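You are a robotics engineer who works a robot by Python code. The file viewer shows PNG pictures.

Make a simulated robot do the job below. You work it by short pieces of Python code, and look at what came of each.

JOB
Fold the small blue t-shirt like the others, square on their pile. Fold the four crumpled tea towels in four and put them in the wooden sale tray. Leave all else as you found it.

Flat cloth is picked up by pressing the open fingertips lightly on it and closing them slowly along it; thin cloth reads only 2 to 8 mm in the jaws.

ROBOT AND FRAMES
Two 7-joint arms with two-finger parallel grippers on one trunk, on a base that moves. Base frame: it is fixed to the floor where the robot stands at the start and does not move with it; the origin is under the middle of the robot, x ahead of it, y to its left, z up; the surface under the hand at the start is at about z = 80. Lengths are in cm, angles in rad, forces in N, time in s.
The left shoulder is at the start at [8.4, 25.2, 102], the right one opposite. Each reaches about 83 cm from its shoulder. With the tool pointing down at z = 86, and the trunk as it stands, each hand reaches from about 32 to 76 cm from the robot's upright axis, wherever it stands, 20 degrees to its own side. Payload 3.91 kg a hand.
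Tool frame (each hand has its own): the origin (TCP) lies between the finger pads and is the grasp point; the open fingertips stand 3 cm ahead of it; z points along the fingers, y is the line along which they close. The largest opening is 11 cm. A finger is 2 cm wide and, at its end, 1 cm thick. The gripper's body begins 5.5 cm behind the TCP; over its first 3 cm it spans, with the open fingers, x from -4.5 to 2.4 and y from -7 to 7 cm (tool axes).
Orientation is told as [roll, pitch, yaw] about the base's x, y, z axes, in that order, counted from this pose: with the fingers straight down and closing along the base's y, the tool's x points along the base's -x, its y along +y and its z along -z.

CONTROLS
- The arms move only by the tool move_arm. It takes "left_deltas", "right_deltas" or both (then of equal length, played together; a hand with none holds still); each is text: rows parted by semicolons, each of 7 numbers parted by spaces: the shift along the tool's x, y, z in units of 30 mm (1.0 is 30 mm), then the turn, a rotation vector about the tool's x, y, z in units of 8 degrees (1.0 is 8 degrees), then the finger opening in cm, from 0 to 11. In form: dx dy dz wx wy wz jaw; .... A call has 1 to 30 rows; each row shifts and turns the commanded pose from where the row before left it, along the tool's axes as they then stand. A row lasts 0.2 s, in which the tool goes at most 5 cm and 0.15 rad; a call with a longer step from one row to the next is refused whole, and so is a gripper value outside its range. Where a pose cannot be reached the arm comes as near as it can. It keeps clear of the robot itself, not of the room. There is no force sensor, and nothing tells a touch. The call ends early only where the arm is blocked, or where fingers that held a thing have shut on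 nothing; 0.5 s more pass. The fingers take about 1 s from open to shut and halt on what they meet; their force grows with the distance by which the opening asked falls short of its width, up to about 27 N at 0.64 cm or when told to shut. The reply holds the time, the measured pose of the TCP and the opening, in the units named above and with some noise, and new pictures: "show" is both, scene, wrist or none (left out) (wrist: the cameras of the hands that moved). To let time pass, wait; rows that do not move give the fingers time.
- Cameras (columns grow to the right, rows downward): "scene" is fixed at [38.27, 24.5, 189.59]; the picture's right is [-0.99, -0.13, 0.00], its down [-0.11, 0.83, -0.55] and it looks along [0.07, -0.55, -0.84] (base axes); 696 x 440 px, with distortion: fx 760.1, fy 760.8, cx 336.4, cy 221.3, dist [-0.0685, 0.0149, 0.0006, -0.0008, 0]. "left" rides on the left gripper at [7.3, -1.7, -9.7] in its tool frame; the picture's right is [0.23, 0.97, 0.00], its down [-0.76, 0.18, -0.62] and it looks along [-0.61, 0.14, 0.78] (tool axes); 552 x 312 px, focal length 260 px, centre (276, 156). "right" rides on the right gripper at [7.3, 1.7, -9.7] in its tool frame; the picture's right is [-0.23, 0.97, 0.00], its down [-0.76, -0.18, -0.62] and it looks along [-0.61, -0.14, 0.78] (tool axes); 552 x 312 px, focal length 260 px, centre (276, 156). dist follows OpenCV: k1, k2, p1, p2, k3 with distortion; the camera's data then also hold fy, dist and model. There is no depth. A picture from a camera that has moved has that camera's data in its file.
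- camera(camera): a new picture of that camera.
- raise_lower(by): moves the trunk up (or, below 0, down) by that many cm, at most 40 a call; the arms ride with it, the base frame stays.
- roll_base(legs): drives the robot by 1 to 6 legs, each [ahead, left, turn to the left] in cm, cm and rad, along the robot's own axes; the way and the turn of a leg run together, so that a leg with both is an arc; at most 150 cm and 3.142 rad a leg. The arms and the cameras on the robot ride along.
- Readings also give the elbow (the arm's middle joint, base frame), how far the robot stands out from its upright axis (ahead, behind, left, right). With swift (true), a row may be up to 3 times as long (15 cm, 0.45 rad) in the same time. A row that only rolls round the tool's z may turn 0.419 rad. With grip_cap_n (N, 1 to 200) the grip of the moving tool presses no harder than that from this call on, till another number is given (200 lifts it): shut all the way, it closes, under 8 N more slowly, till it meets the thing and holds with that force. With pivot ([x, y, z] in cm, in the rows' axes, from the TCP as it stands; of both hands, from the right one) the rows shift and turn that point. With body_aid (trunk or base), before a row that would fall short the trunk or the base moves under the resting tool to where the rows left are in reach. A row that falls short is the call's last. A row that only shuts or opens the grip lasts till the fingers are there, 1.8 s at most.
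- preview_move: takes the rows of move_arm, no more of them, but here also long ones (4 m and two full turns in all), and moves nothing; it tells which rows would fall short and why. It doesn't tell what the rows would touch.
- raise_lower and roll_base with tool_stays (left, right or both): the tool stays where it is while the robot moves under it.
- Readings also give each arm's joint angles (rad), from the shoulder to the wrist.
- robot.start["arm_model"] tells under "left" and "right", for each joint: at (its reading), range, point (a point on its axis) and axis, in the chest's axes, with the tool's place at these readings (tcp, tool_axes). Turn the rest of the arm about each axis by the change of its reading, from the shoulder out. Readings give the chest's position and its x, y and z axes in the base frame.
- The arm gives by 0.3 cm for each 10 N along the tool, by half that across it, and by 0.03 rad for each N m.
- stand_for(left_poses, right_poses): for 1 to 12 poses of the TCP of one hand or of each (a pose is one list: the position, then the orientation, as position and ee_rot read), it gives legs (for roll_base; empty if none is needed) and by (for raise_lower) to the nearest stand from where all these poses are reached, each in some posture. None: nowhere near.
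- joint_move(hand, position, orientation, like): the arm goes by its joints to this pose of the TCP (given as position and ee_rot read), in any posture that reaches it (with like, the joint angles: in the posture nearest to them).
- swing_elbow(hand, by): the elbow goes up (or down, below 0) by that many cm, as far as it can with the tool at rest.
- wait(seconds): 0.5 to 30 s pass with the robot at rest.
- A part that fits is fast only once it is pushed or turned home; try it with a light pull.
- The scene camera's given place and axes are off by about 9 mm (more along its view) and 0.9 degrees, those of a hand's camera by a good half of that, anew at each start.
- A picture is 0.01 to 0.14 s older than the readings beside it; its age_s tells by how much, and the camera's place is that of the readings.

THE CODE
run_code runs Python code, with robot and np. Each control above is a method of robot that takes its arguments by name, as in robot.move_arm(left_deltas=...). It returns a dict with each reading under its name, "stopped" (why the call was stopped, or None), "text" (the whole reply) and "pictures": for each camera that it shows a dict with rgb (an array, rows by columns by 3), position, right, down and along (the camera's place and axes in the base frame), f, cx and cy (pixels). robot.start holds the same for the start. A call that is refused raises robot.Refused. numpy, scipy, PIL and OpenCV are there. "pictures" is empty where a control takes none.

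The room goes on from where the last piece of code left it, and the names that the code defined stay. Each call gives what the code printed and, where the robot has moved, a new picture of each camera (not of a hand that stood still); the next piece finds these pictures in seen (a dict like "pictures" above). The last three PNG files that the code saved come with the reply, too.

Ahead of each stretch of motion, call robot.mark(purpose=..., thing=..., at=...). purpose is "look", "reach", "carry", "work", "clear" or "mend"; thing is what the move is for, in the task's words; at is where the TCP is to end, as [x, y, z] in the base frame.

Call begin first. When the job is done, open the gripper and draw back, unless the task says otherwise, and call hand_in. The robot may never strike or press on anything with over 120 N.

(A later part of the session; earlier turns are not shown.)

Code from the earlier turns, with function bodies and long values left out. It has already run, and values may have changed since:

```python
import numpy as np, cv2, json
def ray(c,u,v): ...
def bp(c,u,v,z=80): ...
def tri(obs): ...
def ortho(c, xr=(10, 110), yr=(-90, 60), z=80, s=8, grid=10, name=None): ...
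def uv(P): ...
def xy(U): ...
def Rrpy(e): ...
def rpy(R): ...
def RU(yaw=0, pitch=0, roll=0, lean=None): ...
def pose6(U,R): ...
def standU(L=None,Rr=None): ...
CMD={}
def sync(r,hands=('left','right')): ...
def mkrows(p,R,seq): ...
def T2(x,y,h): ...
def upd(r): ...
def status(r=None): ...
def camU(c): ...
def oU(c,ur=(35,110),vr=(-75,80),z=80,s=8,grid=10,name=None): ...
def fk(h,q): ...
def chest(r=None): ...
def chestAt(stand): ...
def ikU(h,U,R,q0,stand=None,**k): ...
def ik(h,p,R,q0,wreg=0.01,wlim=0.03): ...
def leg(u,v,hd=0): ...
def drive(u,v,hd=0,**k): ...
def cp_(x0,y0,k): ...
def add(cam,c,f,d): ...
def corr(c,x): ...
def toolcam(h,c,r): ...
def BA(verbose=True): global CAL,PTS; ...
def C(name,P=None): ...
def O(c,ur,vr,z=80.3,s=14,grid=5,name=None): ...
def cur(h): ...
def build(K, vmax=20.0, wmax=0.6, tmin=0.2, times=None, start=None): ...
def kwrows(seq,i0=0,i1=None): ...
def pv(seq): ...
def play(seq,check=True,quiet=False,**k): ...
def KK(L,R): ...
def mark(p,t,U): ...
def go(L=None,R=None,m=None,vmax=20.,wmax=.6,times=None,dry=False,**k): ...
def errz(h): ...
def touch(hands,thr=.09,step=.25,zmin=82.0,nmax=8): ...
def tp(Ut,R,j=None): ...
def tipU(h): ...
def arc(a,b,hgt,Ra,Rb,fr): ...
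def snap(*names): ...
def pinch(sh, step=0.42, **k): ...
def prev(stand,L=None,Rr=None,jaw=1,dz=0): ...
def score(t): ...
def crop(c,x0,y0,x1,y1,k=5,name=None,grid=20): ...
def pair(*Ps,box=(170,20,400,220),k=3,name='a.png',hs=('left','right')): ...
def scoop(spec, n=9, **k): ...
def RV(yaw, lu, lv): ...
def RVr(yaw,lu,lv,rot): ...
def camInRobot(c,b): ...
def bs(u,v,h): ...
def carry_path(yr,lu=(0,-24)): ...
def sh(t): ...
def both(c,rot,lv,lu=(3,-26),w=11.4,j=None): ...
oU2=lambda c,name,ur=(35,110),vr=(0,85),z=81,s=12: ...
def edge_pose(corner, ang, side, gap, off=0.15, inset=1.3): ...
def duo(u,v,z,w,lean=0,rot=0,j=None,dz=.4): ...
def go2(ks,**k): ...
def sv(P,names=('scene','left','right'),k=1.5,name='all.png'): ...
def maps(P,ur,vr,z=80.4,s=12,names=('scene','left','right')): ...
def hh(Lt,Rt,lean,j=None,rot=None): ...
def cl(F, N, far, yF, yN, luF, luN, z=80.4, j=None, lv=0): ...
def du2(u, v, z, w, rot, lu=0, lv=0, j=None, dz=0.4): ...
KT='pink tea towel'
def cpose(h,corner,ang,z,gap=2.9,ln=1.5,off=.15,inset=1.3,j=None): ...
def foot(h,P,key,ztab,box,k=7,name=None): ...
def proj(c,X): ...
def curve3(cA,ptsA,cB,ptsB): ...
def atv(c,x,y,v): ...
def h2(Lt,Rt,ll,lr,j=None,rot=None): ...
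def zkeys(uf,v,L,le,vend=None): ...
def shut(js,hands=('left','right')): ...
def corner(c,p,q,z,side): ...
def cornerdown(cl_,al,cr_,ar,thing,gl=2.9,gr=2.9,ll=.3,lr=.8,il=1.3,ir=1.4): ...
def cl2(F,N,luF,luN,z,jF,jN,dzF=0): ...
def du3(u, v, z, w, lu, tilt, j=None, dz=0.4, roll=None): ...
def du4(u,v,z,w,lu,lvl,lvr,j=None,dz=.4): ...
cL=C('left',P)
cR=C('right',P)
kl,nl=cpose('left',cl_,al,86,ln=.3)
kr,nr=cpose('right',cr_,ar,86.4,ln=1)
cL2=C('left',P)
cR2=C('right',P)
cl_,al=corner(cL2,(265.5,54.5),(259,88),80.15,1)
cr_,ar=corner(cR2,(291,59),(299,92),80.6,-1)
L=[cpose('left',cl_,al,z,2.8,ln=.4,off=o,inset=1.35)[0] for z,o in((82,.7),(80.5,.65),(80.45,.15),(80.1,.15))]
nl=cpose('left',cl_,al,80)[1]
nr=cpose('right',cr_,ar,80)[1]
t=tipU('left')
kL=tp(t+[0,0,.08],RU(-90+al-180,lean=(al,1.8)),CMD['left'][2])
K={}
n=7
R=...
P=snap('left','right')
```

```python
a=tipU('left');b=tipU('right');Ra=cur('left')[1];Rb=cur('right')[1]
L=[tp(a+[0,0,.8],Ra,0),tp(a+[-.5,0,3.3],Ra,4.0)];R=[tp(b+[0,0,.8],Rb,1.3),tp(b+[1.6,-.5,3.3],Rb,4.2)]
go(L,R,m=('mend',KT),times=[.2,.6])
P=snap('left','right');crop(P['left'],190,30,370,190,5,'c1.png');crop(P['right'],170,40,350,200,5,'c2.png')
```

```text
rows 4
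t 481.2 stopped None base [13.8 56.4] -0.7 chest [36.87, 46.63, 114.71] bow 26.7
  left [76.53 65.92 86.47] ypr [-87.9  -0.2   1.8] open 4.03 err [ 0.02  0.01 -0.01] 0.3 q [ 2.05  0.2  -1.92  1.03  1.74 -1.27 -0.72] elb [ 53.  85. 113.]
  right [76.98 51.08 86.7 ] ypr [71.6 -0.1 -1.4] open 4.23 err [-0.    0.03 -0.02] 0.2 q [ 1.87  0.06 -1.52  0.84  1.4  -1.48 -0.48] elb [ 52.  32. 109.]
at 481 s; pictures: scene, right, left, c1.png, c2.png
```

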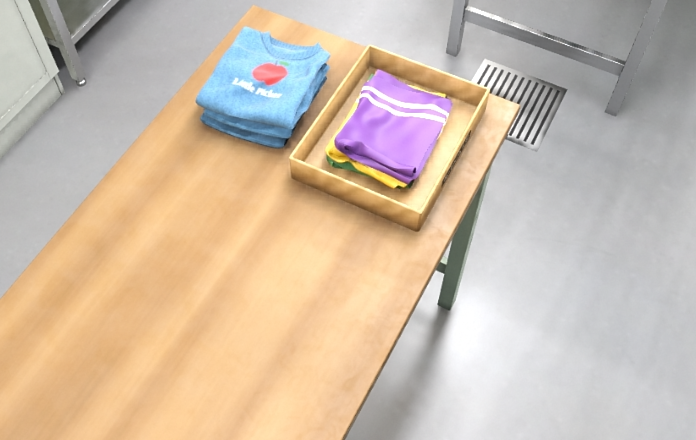

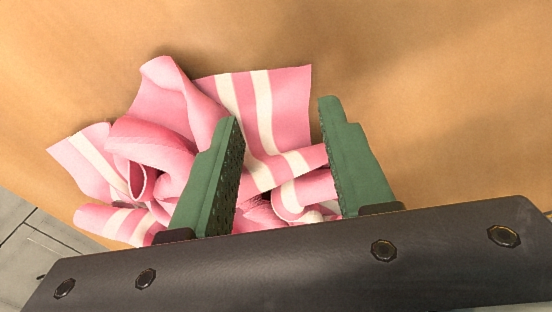

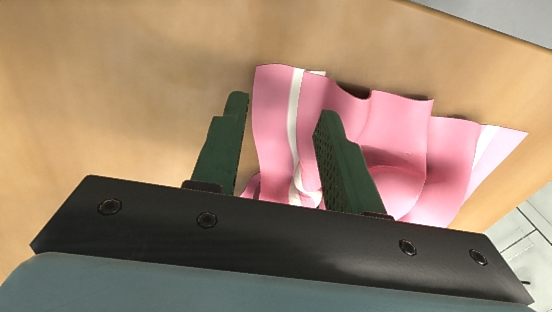

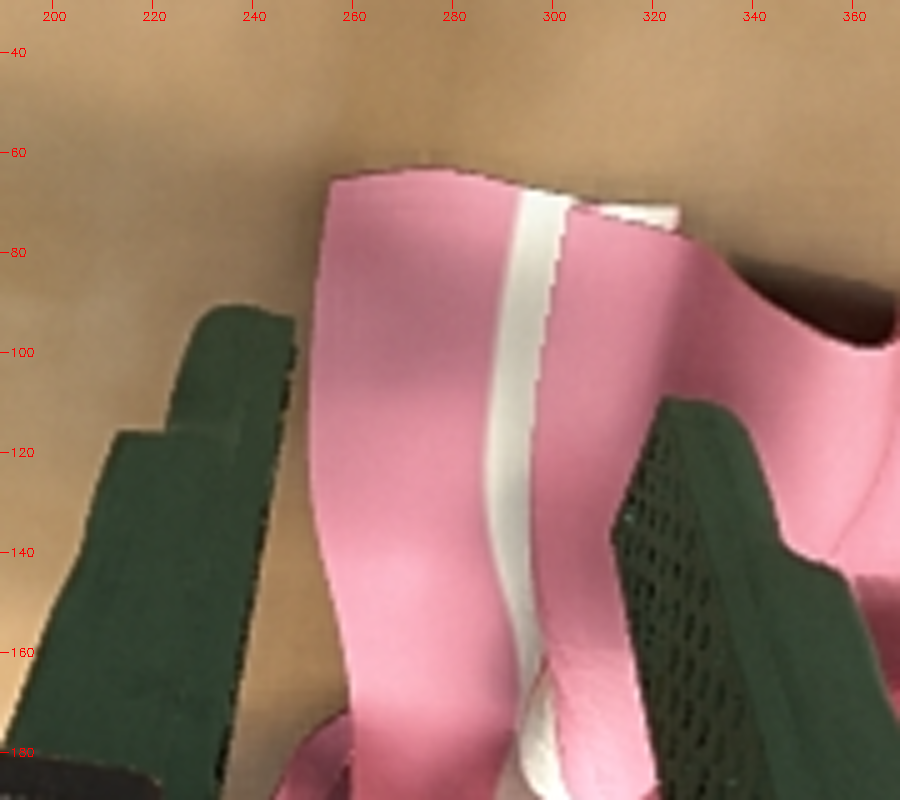

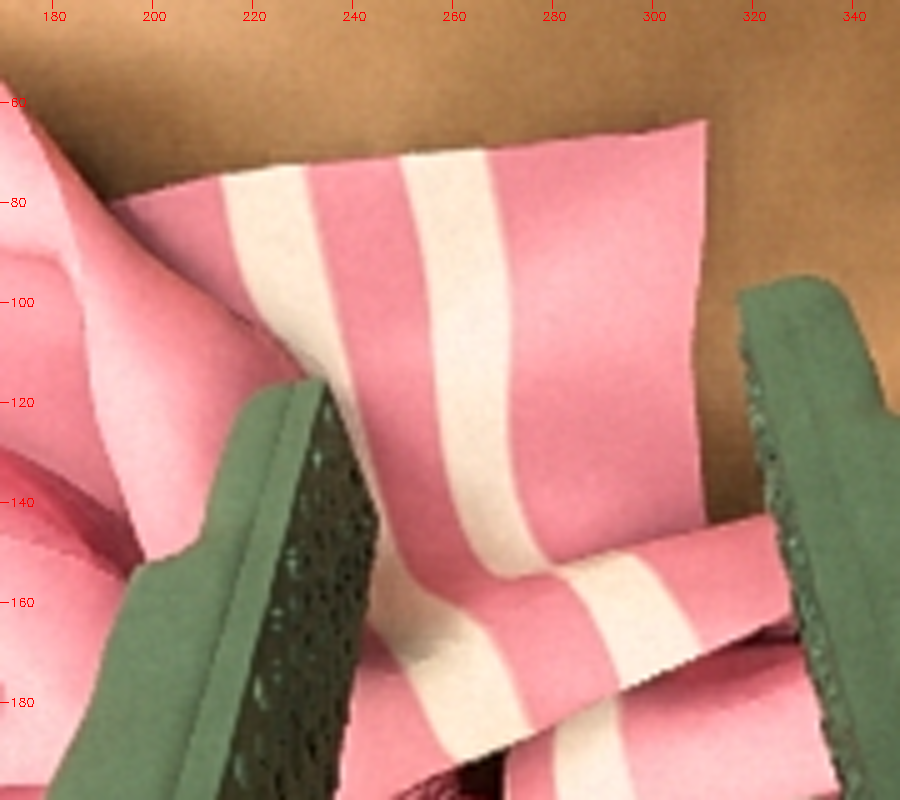

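```python
cL2=C('left',P);cR2=C('right',P)
cl_,al=corner(cL2,(255.5,66),(251.5,100),80.2,1);cr_,ar=corner(cR2,(310.5,64.5),(308,105),80.6,-1)
gl,gr=3.75,3.9
lnl=lambda g:min(9,np.degrees(np.arcsin(.33/(g+1))))
L=[cpose('left',cl_,al,z,gl,ln=lnl(gl),off=.1,inset=1.4)[0] for z in(81.5,80.25)]
R=[cpose('right',cr_,ar,z,gr,ln=.9,off=.1,inset=1.5)[0] for z in(81.9,80.48)]
foot('left',P,L[-1],80.2,(220,35,360,165),6);foot('right',P,R[-1],80.6,(200,35,340,165),6)
```

```text
[74.82 67.23 80.2 ] [75.06 64.84 80.2 ] 185.6
[74.47 50.36 80.6 ] [75.76 52.58 80.6 ] 149.9
at 481 s; pictures: f_left.png, f_right.png
```

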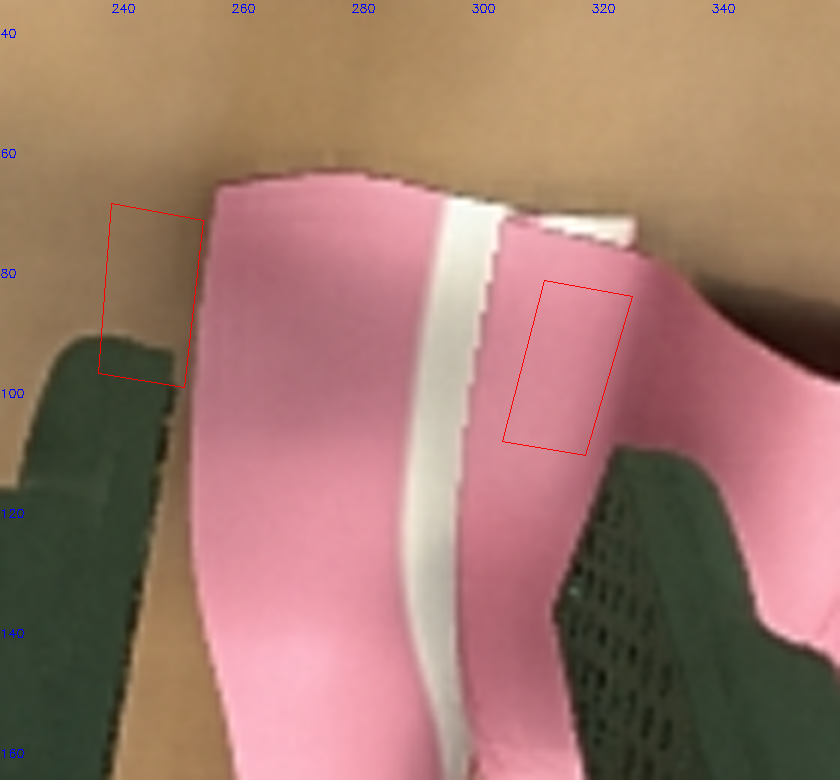

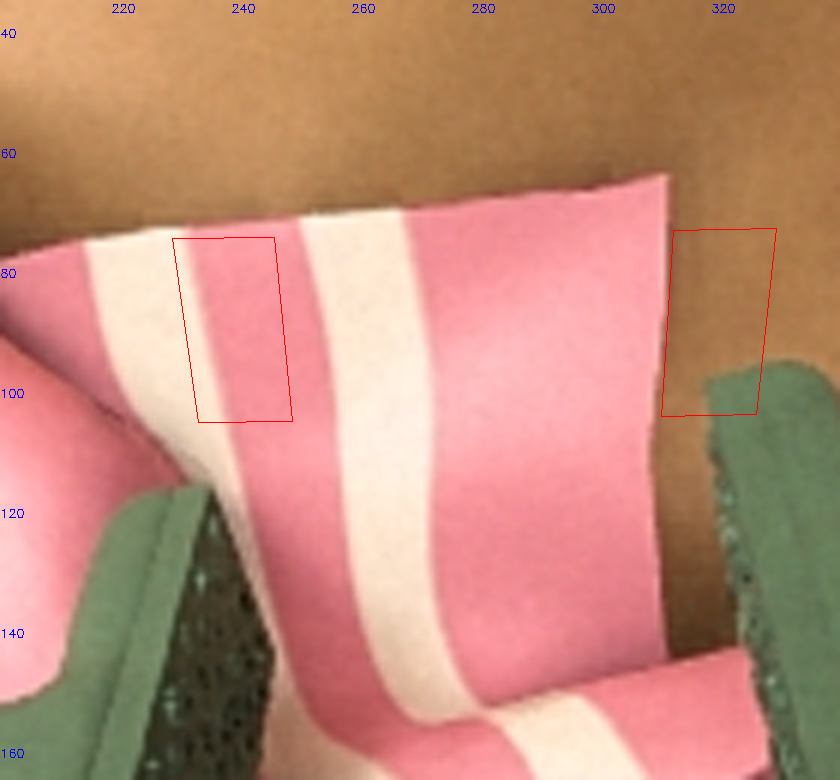

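```python
ar=153
R=[cpose('right',cr_,ar,z,gr,ln=.9,off=.15,inset=1.65)[0] for z in(81.9,80.48)]
go(L,R,m=('mend',KT),vmax=[7,4])
touch(['left','right'],thr=.09,step=.15,zmin=82.7)
nl=cpose('left',cl_,al,80)[1];nr=cpose('right',cr_,ar,80)[1]
tL=tipU('left');tR=tipU('right');Rr0=cur('right')[1]
def kpin(f):
    g=gl*(1-f);a=tp(tL+np.r_[nl,0]*min(gl*f,gl-.4)/2,RU(-90+al-180,lean=(al,lnl(g))),g)
    g=gr*(1-f);b=tp(tR+np.r_[nr,0]*min(gr*f,gr-.4)/2,Rr0,g)
    return a,b
ks=[kpin(f) for f in np.arange(1,5)/8]
play({'left':[k[0] for k in ks],'right':[k[1] for k in ks]},check=False)
P=snap('left','right');crop(P['left'],210,50,370,190,5,'c1.png');crop(P['right'],190,50,350,190,5,'c2.png')
```

```text
rows 4
t 482.6 stopped None base [13.8 56.4] -0.7 chest [36.82, 46.65, 114.71] bow 26.6
  left [76.53 66.   83.34] ypr [-84.2  -0.2   3.8] open 3.72 err [0.01 0.02 0.1 ] 0.3 q [ 2.    0.2  -1.93  1.03  1.68 -1.2  -0.63] elb [ 53.  85. 112.]
  right [76.85 51.02 83.56] ypr [62.9 -0.2 -0.9] open 3.92 err [ 0.07 -0.02  0.08] 0.2 q [ 1.82  0.04 -1.52  0.78  1.38 -1.44 -0.36] elb [ 52.  33. 107.]
{'left': (np.float64(83.24), np.float64(0.11)), 'right': (np.float64(83.4), np.float64(0.15))}
rows 4
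t 484.2 stopped None base [13.8 56.4] -0.7 chest [36.84, 46.65, 114.7] bow 26.6
  left [75.41 65.87 83.27] ypr [-84.4   0.1   6.6] open 1.74 err [-0.04 -0.01  0.04] 0.1 q [ 2.03  0.24 -1.96  1.16  1.62 -1.16 -0.52] elb [ 53.  87. 112.]
  right [76.01 51.49 83.55] ypr [62.8 -0.3 -1.3] open 1.93 err [0.1  0.01 0.15] 0.5 q [ 1.82  0.06 -1.52  0.86  1.36 -1.44 -0.3 ] elb [ 52.  32. 107.]
at 484 s; pictures: scene, right, left, c1.png, c2.png
```

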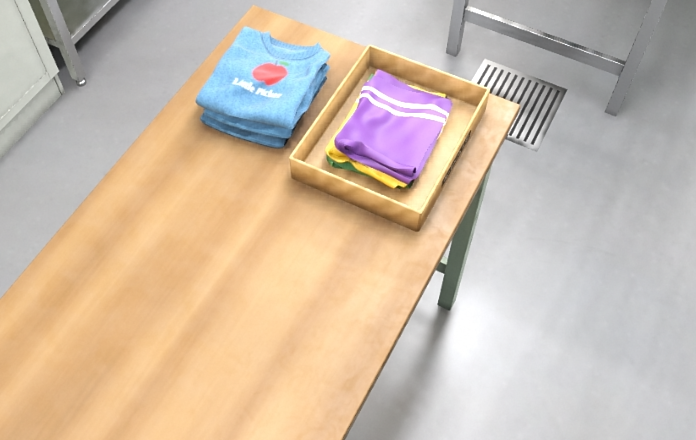

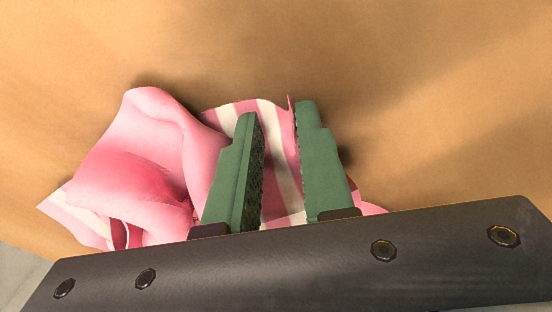

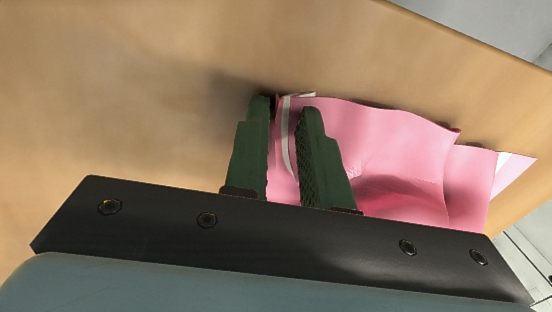

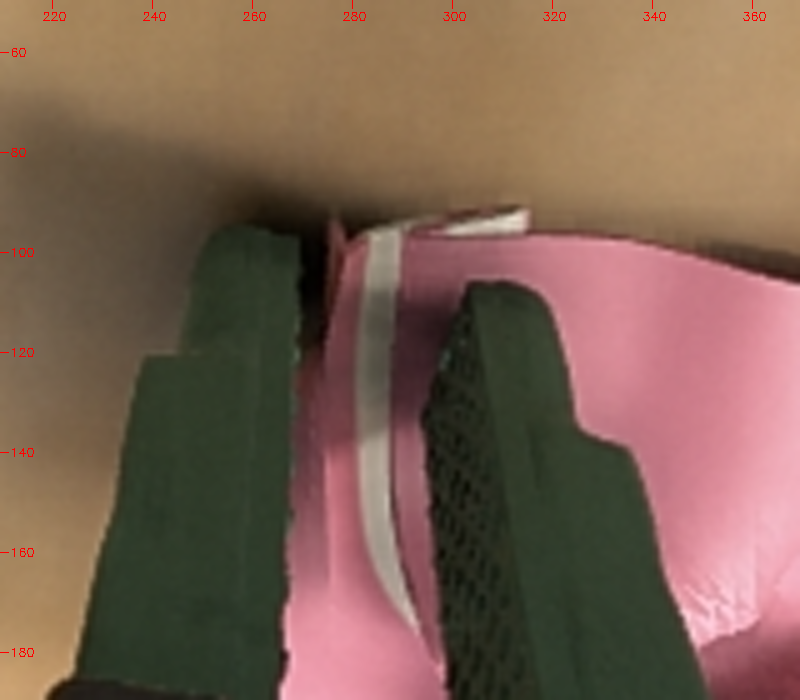

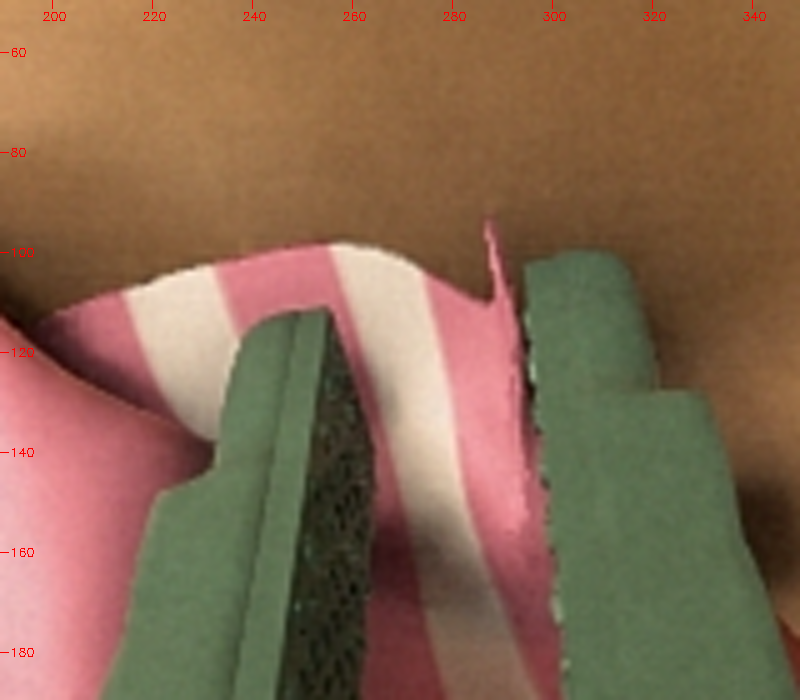

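```python
ks=[kpin(f) for f in np.arange(5,9)/8]
try:
    play({'left':[k[0] for k in ks],'right':[k[1] for k in ks]},check=False)
    mark('work',KT,cur('left')[0]+[0,0,1.5])
    play({h:[(cur(h)[0]+[0,0,dz],cur(h)[1],0) for dz in(.3,.7,1.5)] for h in('left','right')},check=False)
except Exception as e: print(e)
P=snap('left','right');crop(P['left'],210,50,370,190,5,'c1.png');crop(P['right'],190,50,350,190,5,'c2.png')
```

```text
rows 4
t 486.1 stopped None base [13.8 56.4] -0.7 chest [36.86, 46.63, 114.65] bow 26.7
  left [74.63 65.85 83.29] ypr [-84.3  -0.1   8.9] open 0.25 err [0.04 0.06 0.08] 0.2 q [ 2.06  0.26 -2.    1.25  1.59 -1.1  -0.44] elb [ 53.  87. 113.]
  right [75.38 51.82 83.57] ypr [62.7 -0.2 -1.1] open 0.25 err [ 0.16 -0.01  0.17] 0.4 q [ 1.82  0.07 -1.52  0.9   1.36 -1.45 -0.27] elb [ 52.  32. 106.]
rows 3
t 487.2 stopped None base [13.8 56.4] -0.7 chest [36.9, 46.62, 114.64] bow 26.7
  left [74.56 65.82 84.78] ypr [-84.4  -0.1   8.8] open 0.25 err [-0.04  0.03  0.07] 0.3 q [ 2.09  0.27 -1.99  1.28  1.59 -1.13 -0.44] elb [ 53.  88. 114.]
  right [75.32 51.8  84.77] ypr [62.8 -0.2 -0.8] open 0.25 err [ 0.1  -0.03 -0.13] 0.3 q [ 1.83  0.08 -1.51  0.92  1.37 -1.48 -0.26] elb [ 52.  31. 107.]
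at 487 s; pictures: scene, right, left, c1.png, c2.png
```

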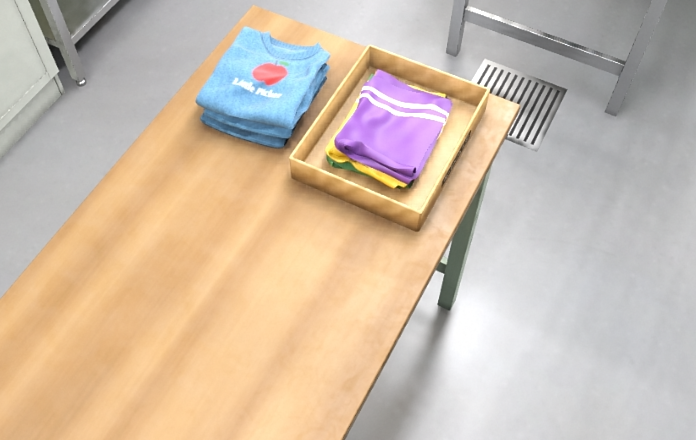

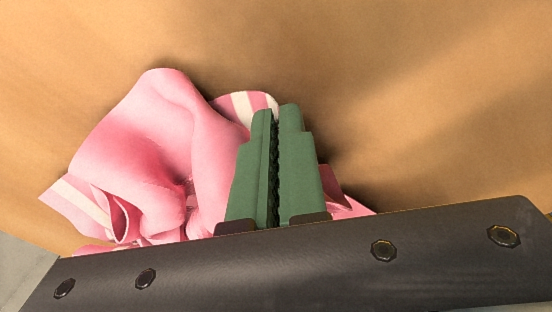

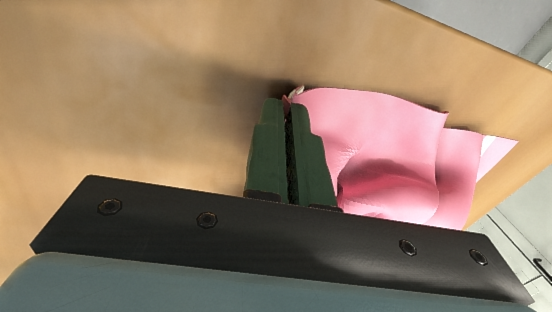

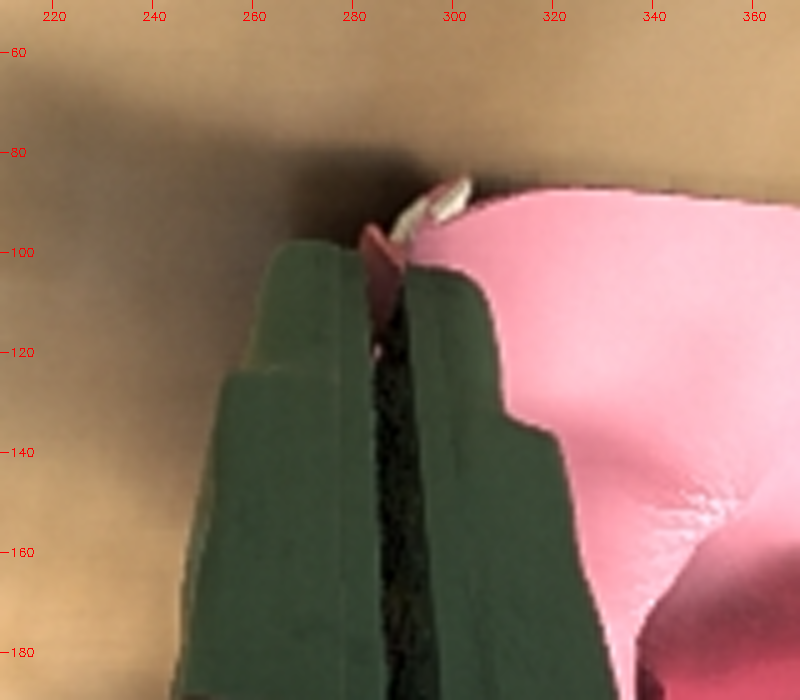

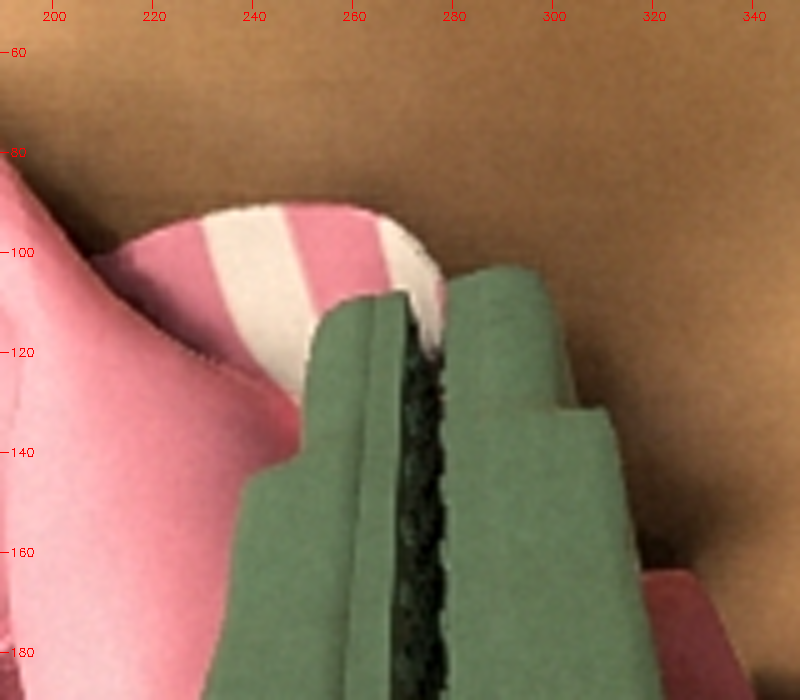

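```python
ks=[hh((75.5,66,87),(75.2,50,87.4),-5,rot=-6),duo(76.5,56.5,101,22,-10),duo(69,56,117,26.3,-20),duo(57.8,56.2,130.5,27.8,-30)]
go2(ks,dry=True)
go2(ks,m=('work',KT),vmax=[8,16,20,16])
P=snap();sv(P,('left','right'),1.8)
```

```text
16 every row is in reach
rows 19
t 491.5 stopped None base [13.8 56.4] -0.7 chest [36.88, 46.64, 114.73] bow 26.6
  left [ 56.31  70.11 133.18] ypr [-90.1   0.2  29.7] open 0.25 err [0.01 0.01 0.08] 0.3 q [ 2.88  0.56 -1.46  1.72  1.89 -1.81 -0.35] elb [ 40.  97. 136.]
  right [ 56.31  42.32 133.44] ypr [ 90.    0.1 -29.8] open 0.25 err [ 0.01  0.02 -0.06] 0.2 q [ 2.75  0.54 -1.29  1.71  1.8  -1.92 -0.35] elb [ 41.  16. 134.]
at 492 s; pictures: scene, right, left, left_v.png, right_v.png
```

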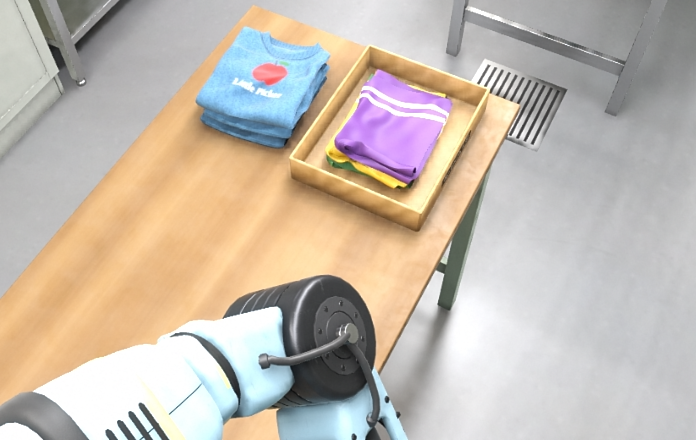

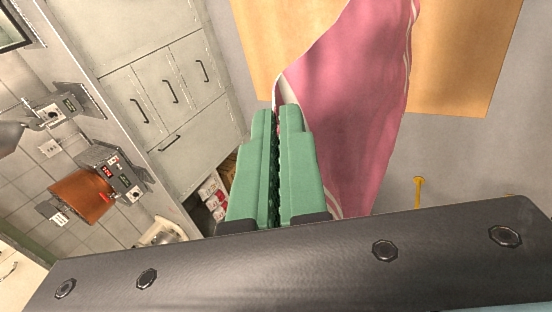

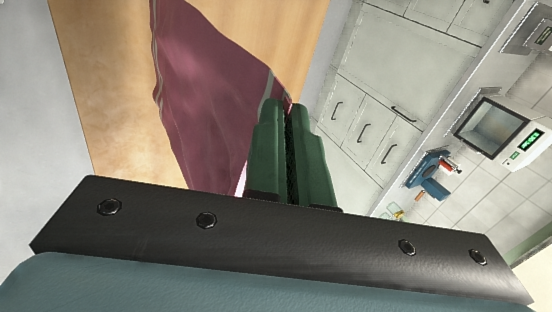

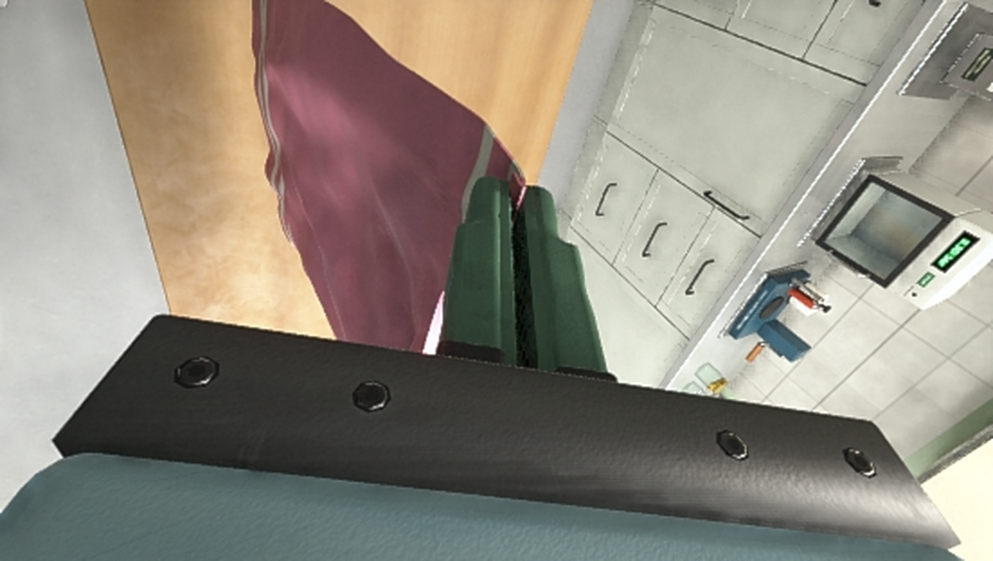

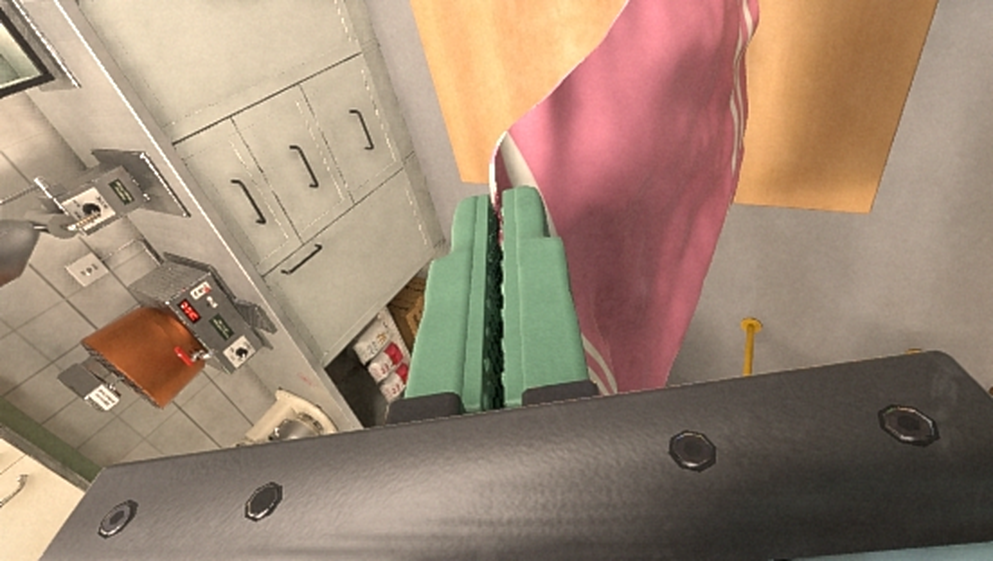

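```python
mark('carry',KT,(49,5,133))
r=drive(6,-8.5,0)
print(tipU('left'),tipU('right'))
ks=[duo(46,-8.5,127,28.3,-14),duo(40.3,-8.5,123.8,28.6,-1),duo(40.3,-8.5,118.5,28.6,2),duo(50,-8.5,116,28.6,-8),duo(60,-8.5,113.3,28.6,-13),duo(70,-8.5,110.3,28.6,-16)]
go2(ks,dry=True)
go2(ks,m=('work',KT),vmax=[11,10,9,14,14,10])
P=snap();maps(P,(42,85),(-35,15),80.3,14)
```

```text
t 498.2 stopped None base [ 5.6 -6.5] -0.3 chest [7.08, -9.6, 114.75] bow 26.6
  left [ 48.3    7.12 133.11] ypr [-90.    0.2  29.6] open 0.25 err [0. 0. 0.] 0.0 q [ 2.88  0.57 -1.46  1.72  1.89 -1.81 -0.35] elb [ 32.  34. 136.]
  right [ 48.37 -20.71 133.36] ypr [ 90.1  -0.1 -30.1] open 0.25 err [0. 0. 0.] 0.0 q [ 2.74  0.55 -1.28  1.72  1.8  -1.91 -0.35] elb [ 34. -47. 134.]
[ 49.78317611   7.13071929 130.502094  ] [ 49.8788445  -20.70091454 130.7655383 ]
14 every row is in reach
rows 21
t 503.1 stopped None base [ 5.6 -6.5] -0.3 chest [7.1, -9.58, 114.72] bow 26.6
  left [ 69.23   5.83 113.17] ypr [-90.1  -0.1  15.8] open 0.25 err [ 0.06  0.03 -0.01] 0.2 q [ 2.42  0.34 -1.68  1.19  1.69 -1.55 -0.73] elb [ 42.  27. 126.]
  right [ 69.23 -22.81 113.54] ypr [ 89.9  -0.1 -15.9] open 0.25 err [ 0.06 -0.01 -0.04] 0.2 q [ 2.37  0.41 -1.57  1.21  1.61 -1.6  -0.78] elb [ 42. -42. 124.]
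at 503 s; pictures: scene, right, left, o_scene.png, o_left.png, o_right.png
```

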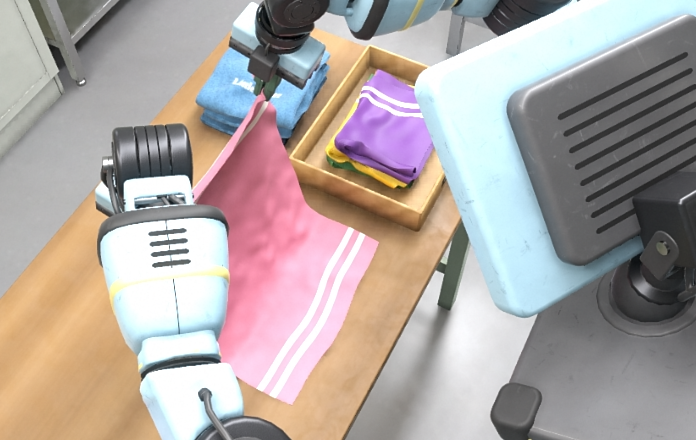

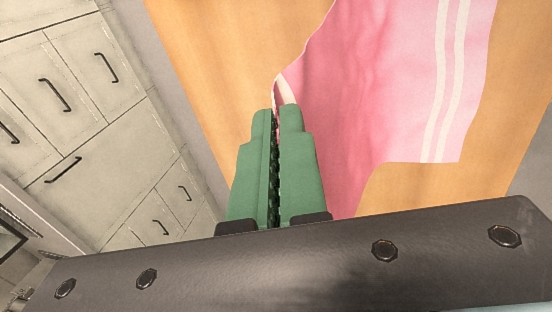

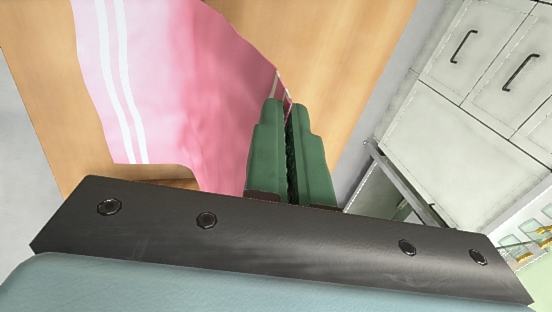

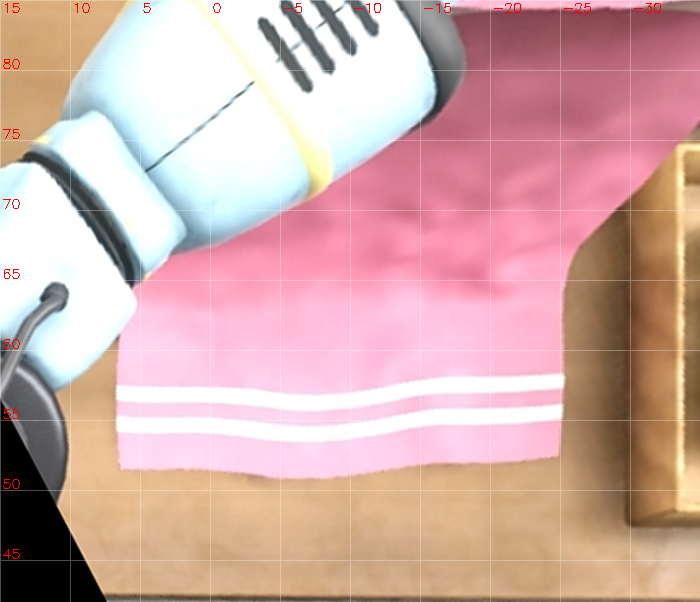

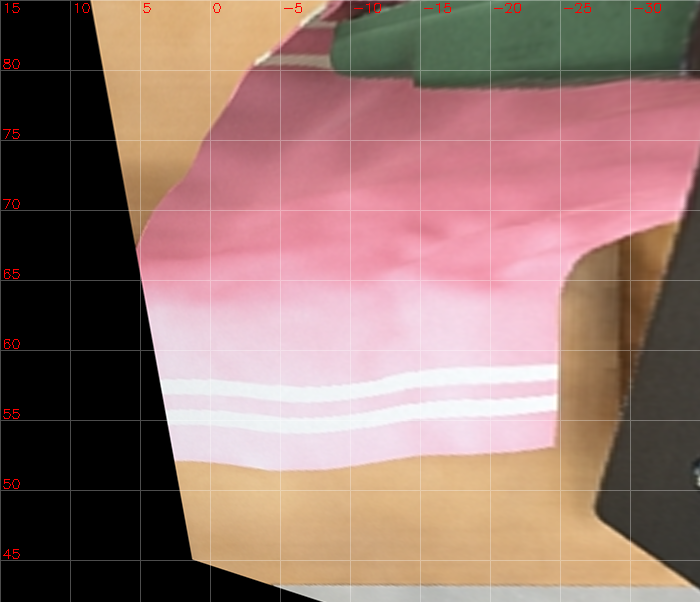

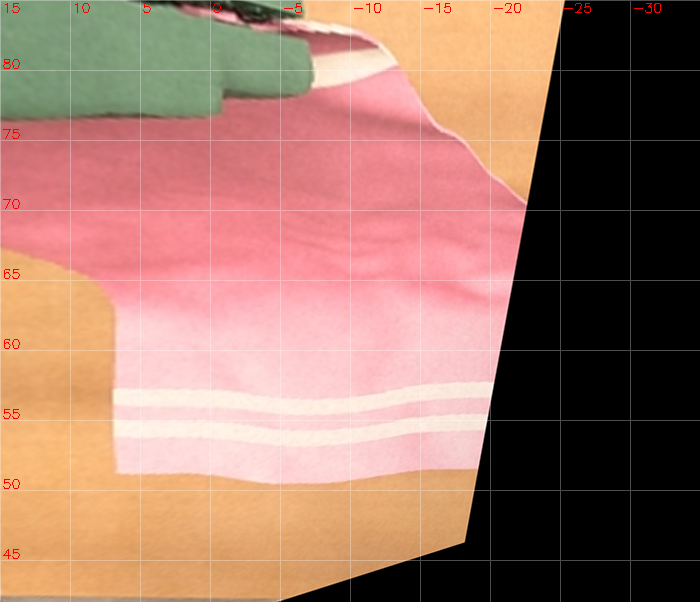

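```python
Z=zkeys((73.7,74.9),(5.7,-22.9),(20.6,20.5),(-15,-15),vend=(5.7,-22.9))
go2(Z,dry=True)
go2(Z[:1],m=('work',KT),vmax=10)
go2(Z[1:4],m=('work',KT),vmax=[10,12,8])
P=snap();maps(P,(45,82),(-30,16),80.4,16)
```

```text
11 every row is in reach
rows 6
t 505.5 stopped None base [ 5.6 -6.5] -0.3 chest [7.06, -9.57, 114.8] bow 26.6
  left [ 73.67   5.69 103.98] ypr [-87.8   0.   14.4] open 0.25 err [-0.01  0.02 -0.03] 0.4 q [ 2.26  0.26 -1.72  1.    1.62 -1.43 -0.78] elb [ 44.  24. 121.]
  right [ 74.85 -22.9  104.29] ypr [ 92.4   0.1 -14.2] open 0.25 err [-0.03  0.03 -0.02] 0.2 q [ 2.19  0.29 -1.59  0.93  1.54 -1.48 -0.98] elb [ 44. -39. 119.]
rows 13
t 508.7 stopped None base [ 5.6 -6.5] -0.3 chest [7.11, -9.59, 114.71] bow 26.7
  left [54.98  5.62 87.95] ypr [-87.5   0.   14.5] open 0.25 err [ 0.05 -0.05  0.05] 0.4 q [ 2.14  0.55 -1.93  1.94  1.28 -1.23 -0.05] elb [ 42.  34. 116.]
  right [ 56.21 -22.92  88.28] ypr [ 92.5   0.2 -14.5] open 0.25 err [-0.02  0.01 -0.02] 0.4 q [ 2.04  0.68 -1.79  1.93  1.25 -1.29 -0.31] elb [ 39. -51. 113.]
at 509 s; pictures: scene, right, left, o_scene.png, o_left.png, o_right.png
```

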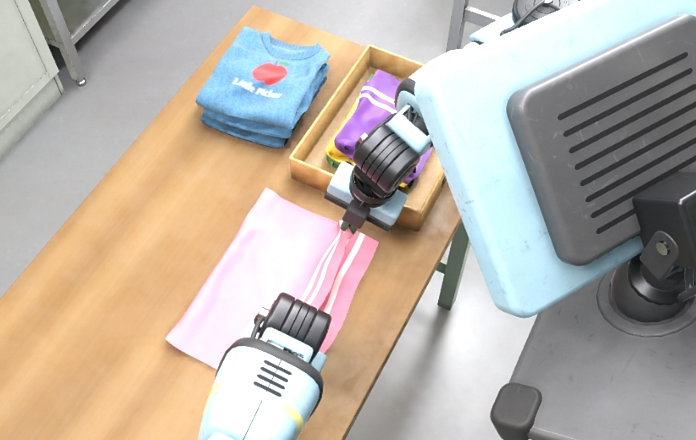

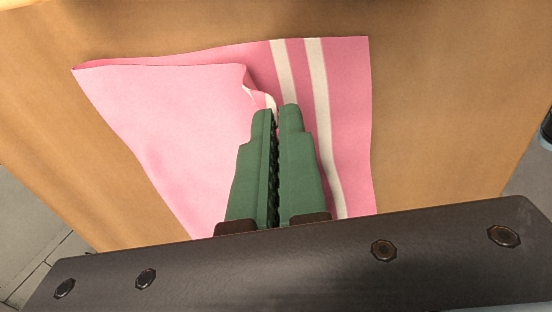

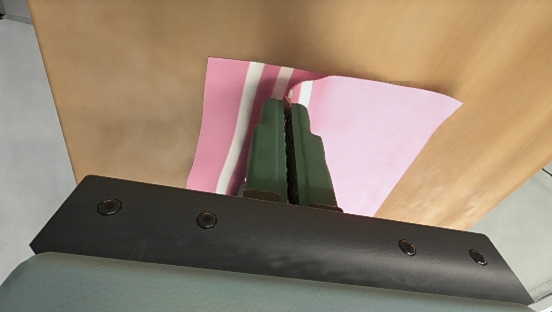

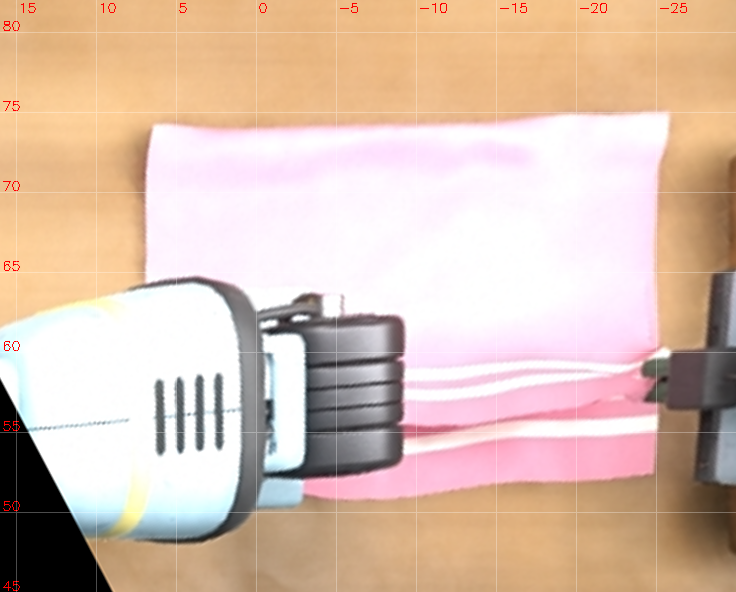

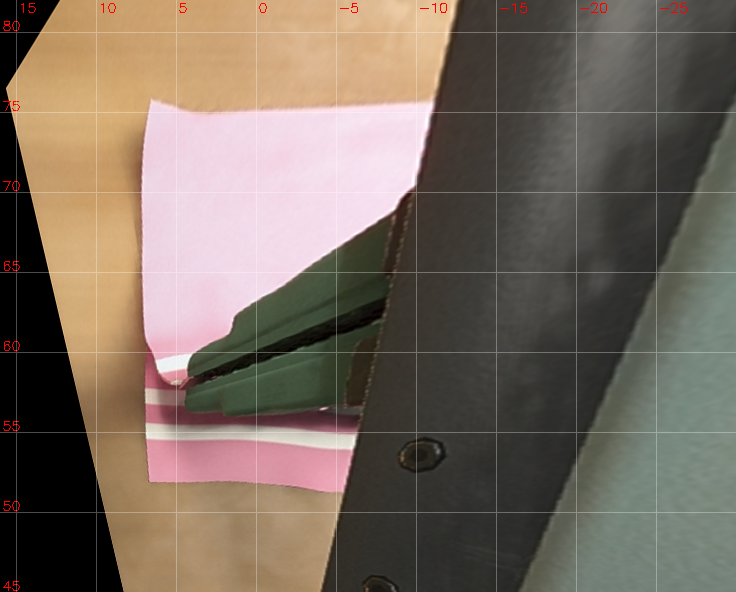

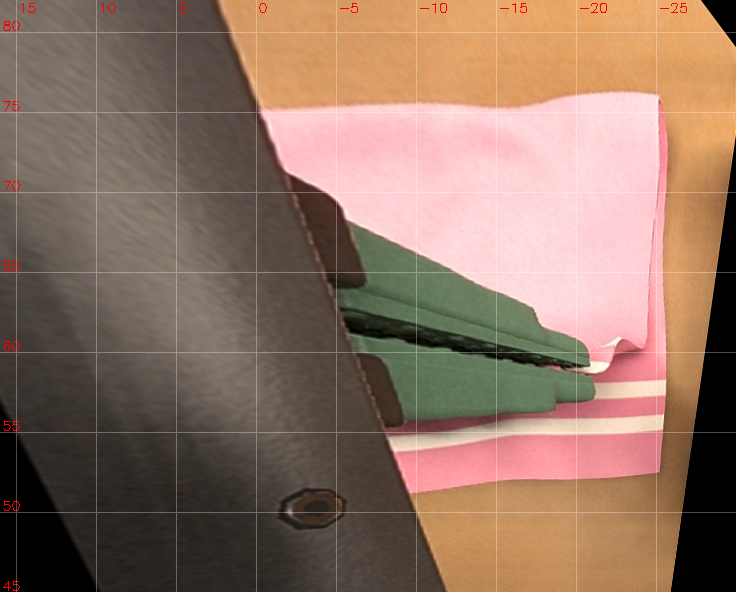

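```python
Z=zkeys((73.7,74.9),(5.7,-22.9),(20.6,20.5),(-15,-15),vend=(5.5,-23.15))
go2(Z[4:],m=('work',KT),vmax=5)
a=tipU('left');b=tipU('right')
rel=[h2(a+[-.4,0,.1],b+[-.4,0,.1],-14,-14,1.4),h2(a+[-1.1,0,.5],b+[-1.1,0,.5],-13,-13,3.2),h2(a+[-2.8,0,3.8],b+[-2.8,0,3.8],-12,-12,3.6)]
F=(70.9,-9.3);N=(52.9,-9.5)
hi=cl(F,N,'left',-180,0,-9,-12,89,4.2)
mid=(tp((61,1,91),RVr(-135,-11,0,0),4),tp((51.5,-18,90),RVr(46,-13,0,0),4))
go2(rel+[mid,hi],dry=True)
go2(rel[:2],m=('clear',KT),times=[.4,.4])
go2(rel[2:]+[mid,hi],m=('reach',KT),vmax=[9,18,18],wmax=.7)
P=snap();maps(P,(45,82),(-30,16),80.45,16)
```

```text
rows 4
t 510.0 stopped None base [ 5.6 -6.5] -0.3 chest [7.1, -9.59, 114.71] bow 26.7
  left [52.68  5.38 84.78] ypr [-87.5  -0.1  15.2] open 0.25 err [ 0.01 -0.09 -0.02] 0.3 q [ 2.08  0.55 -1.96  2.    1.16 -1.22  0.04] elb [ 42.  34. 114.]
  right [ 53.95 -23.2   85.18] ypr [ 92.5   0.  -15. ] open 0.25 err [-0.02 -0.01 -0.02] 0.1 q [ 1.97  0.71 -1.82  2.    1.14 -1.26 -0.23] elb [ 39. -51. 111.]
17 every row is in reach
rows 4
t 511.3 stopped None base [ 5.6 -6.5] -0.3 chest [7.1, -9.58, 114.71] bow 26.7
  left [51.77  5.45 85.37] ypr [-87.4  -0.2  13. ] open 3.14 err [ 0.09 -0.02  0.05] 0.2 q [ 2.09  0.56 -1.95  2.02  1.22 -1.23  0.03] elb [ 42.  34. 114.]
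  right [ 52.94 -23.21  85.67] ypr [ 92.7  -0.1 -13. ] open 3.14 err [-0.04 -0.02 -0.05] 0.2 q [ 1.98  0.72 -1.81  2.02  1.18 -1.28 -0.24] elb [ 38. -52. 112.]
rows 14
t 514.6 stopped None base [ 5.6 -6.5] -0.3 chest [7.1, -9.57, 114.64] bow 26.7
  left [70.41 -9.35 92.03] ypr [-179.2    8.9    0.2] open 4.06 err [-0.02 -0.04  0.07] 0.2 q [ 2.06 -0.13 -1.77  0.7   1.62 -1.35 -2.28] elb [ 45.  11. 114.]
  right [52.24 -9.53 92.25] ypr [  0.4 -11.9   0.1] open 4.06 err [-0.04 -0.02 -0.08] 0.3 q [ 1.98  0.34 -1.59  1.87  1.3  -1.54  1.52] elb [ 44. -40. 112.]
at 515 s; pictures: scene, right, left, o_scene.png, o_left.png, o_right.png
```

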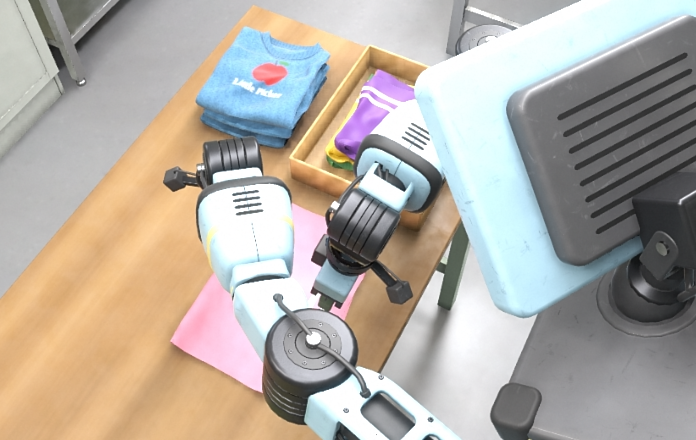

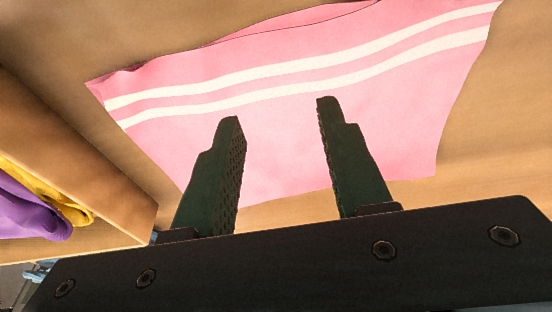

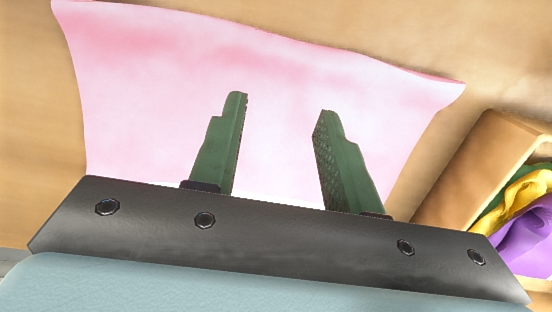

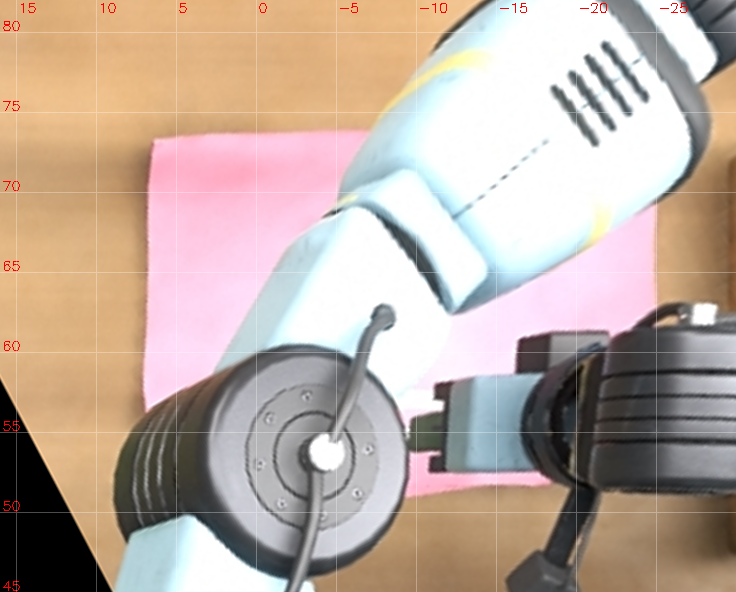

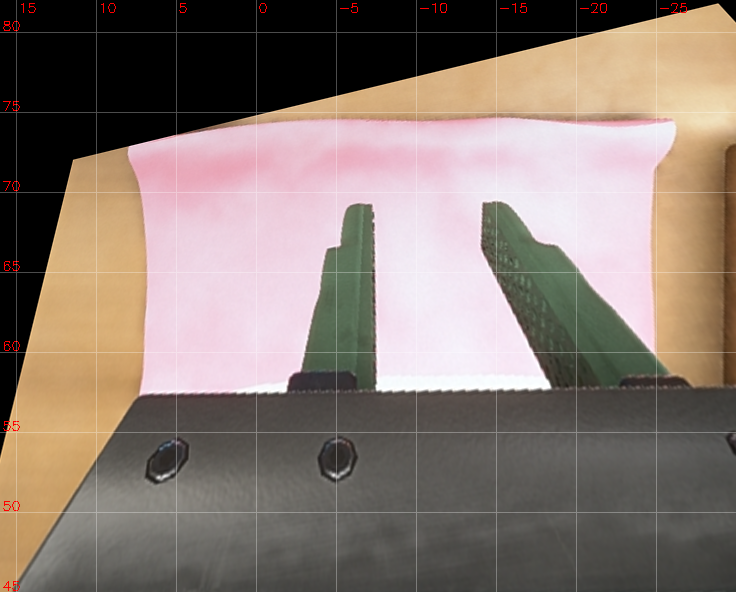

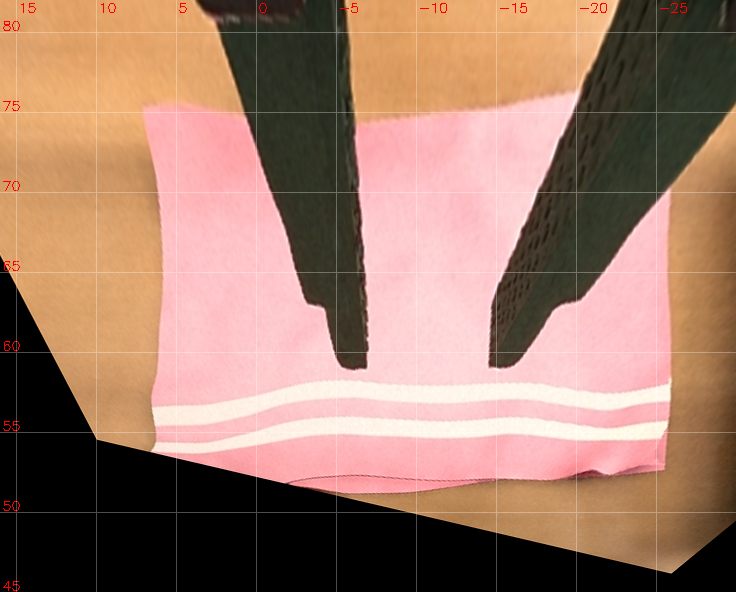

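```python
status()
P=snap('scene','left','right')
sv(P,['scene','left','right'],2)
```

```text
t 514.6 stopped None base [ 5.6 -6.5] -0.3 chest [7.1, -9.57, 114.64] bow 26.7
  left [70.41 -9.35 92.03] ypr [-179.2    8.9    0.2] open 4.06 err [-0.02 -0.04  0.07] 0.2 q [ 2.06 -0.13 -1.77  0.7   1.62 -1.35 -2.28] elb [ 45.  11. 114.]
  right [52.24 -9.53 92.25] ypr [  0.4 -11.9   0.1] open 4.06 err [-0.04 -0.02 -0.08] 0.3 q [ 1.98  0.34 -1.59  1.87  1.3  -1.54  1.52] elb [ 44. -40. 112.]
at 515 s; pictures: scene_v.png, left_v.png, right_v.png
```

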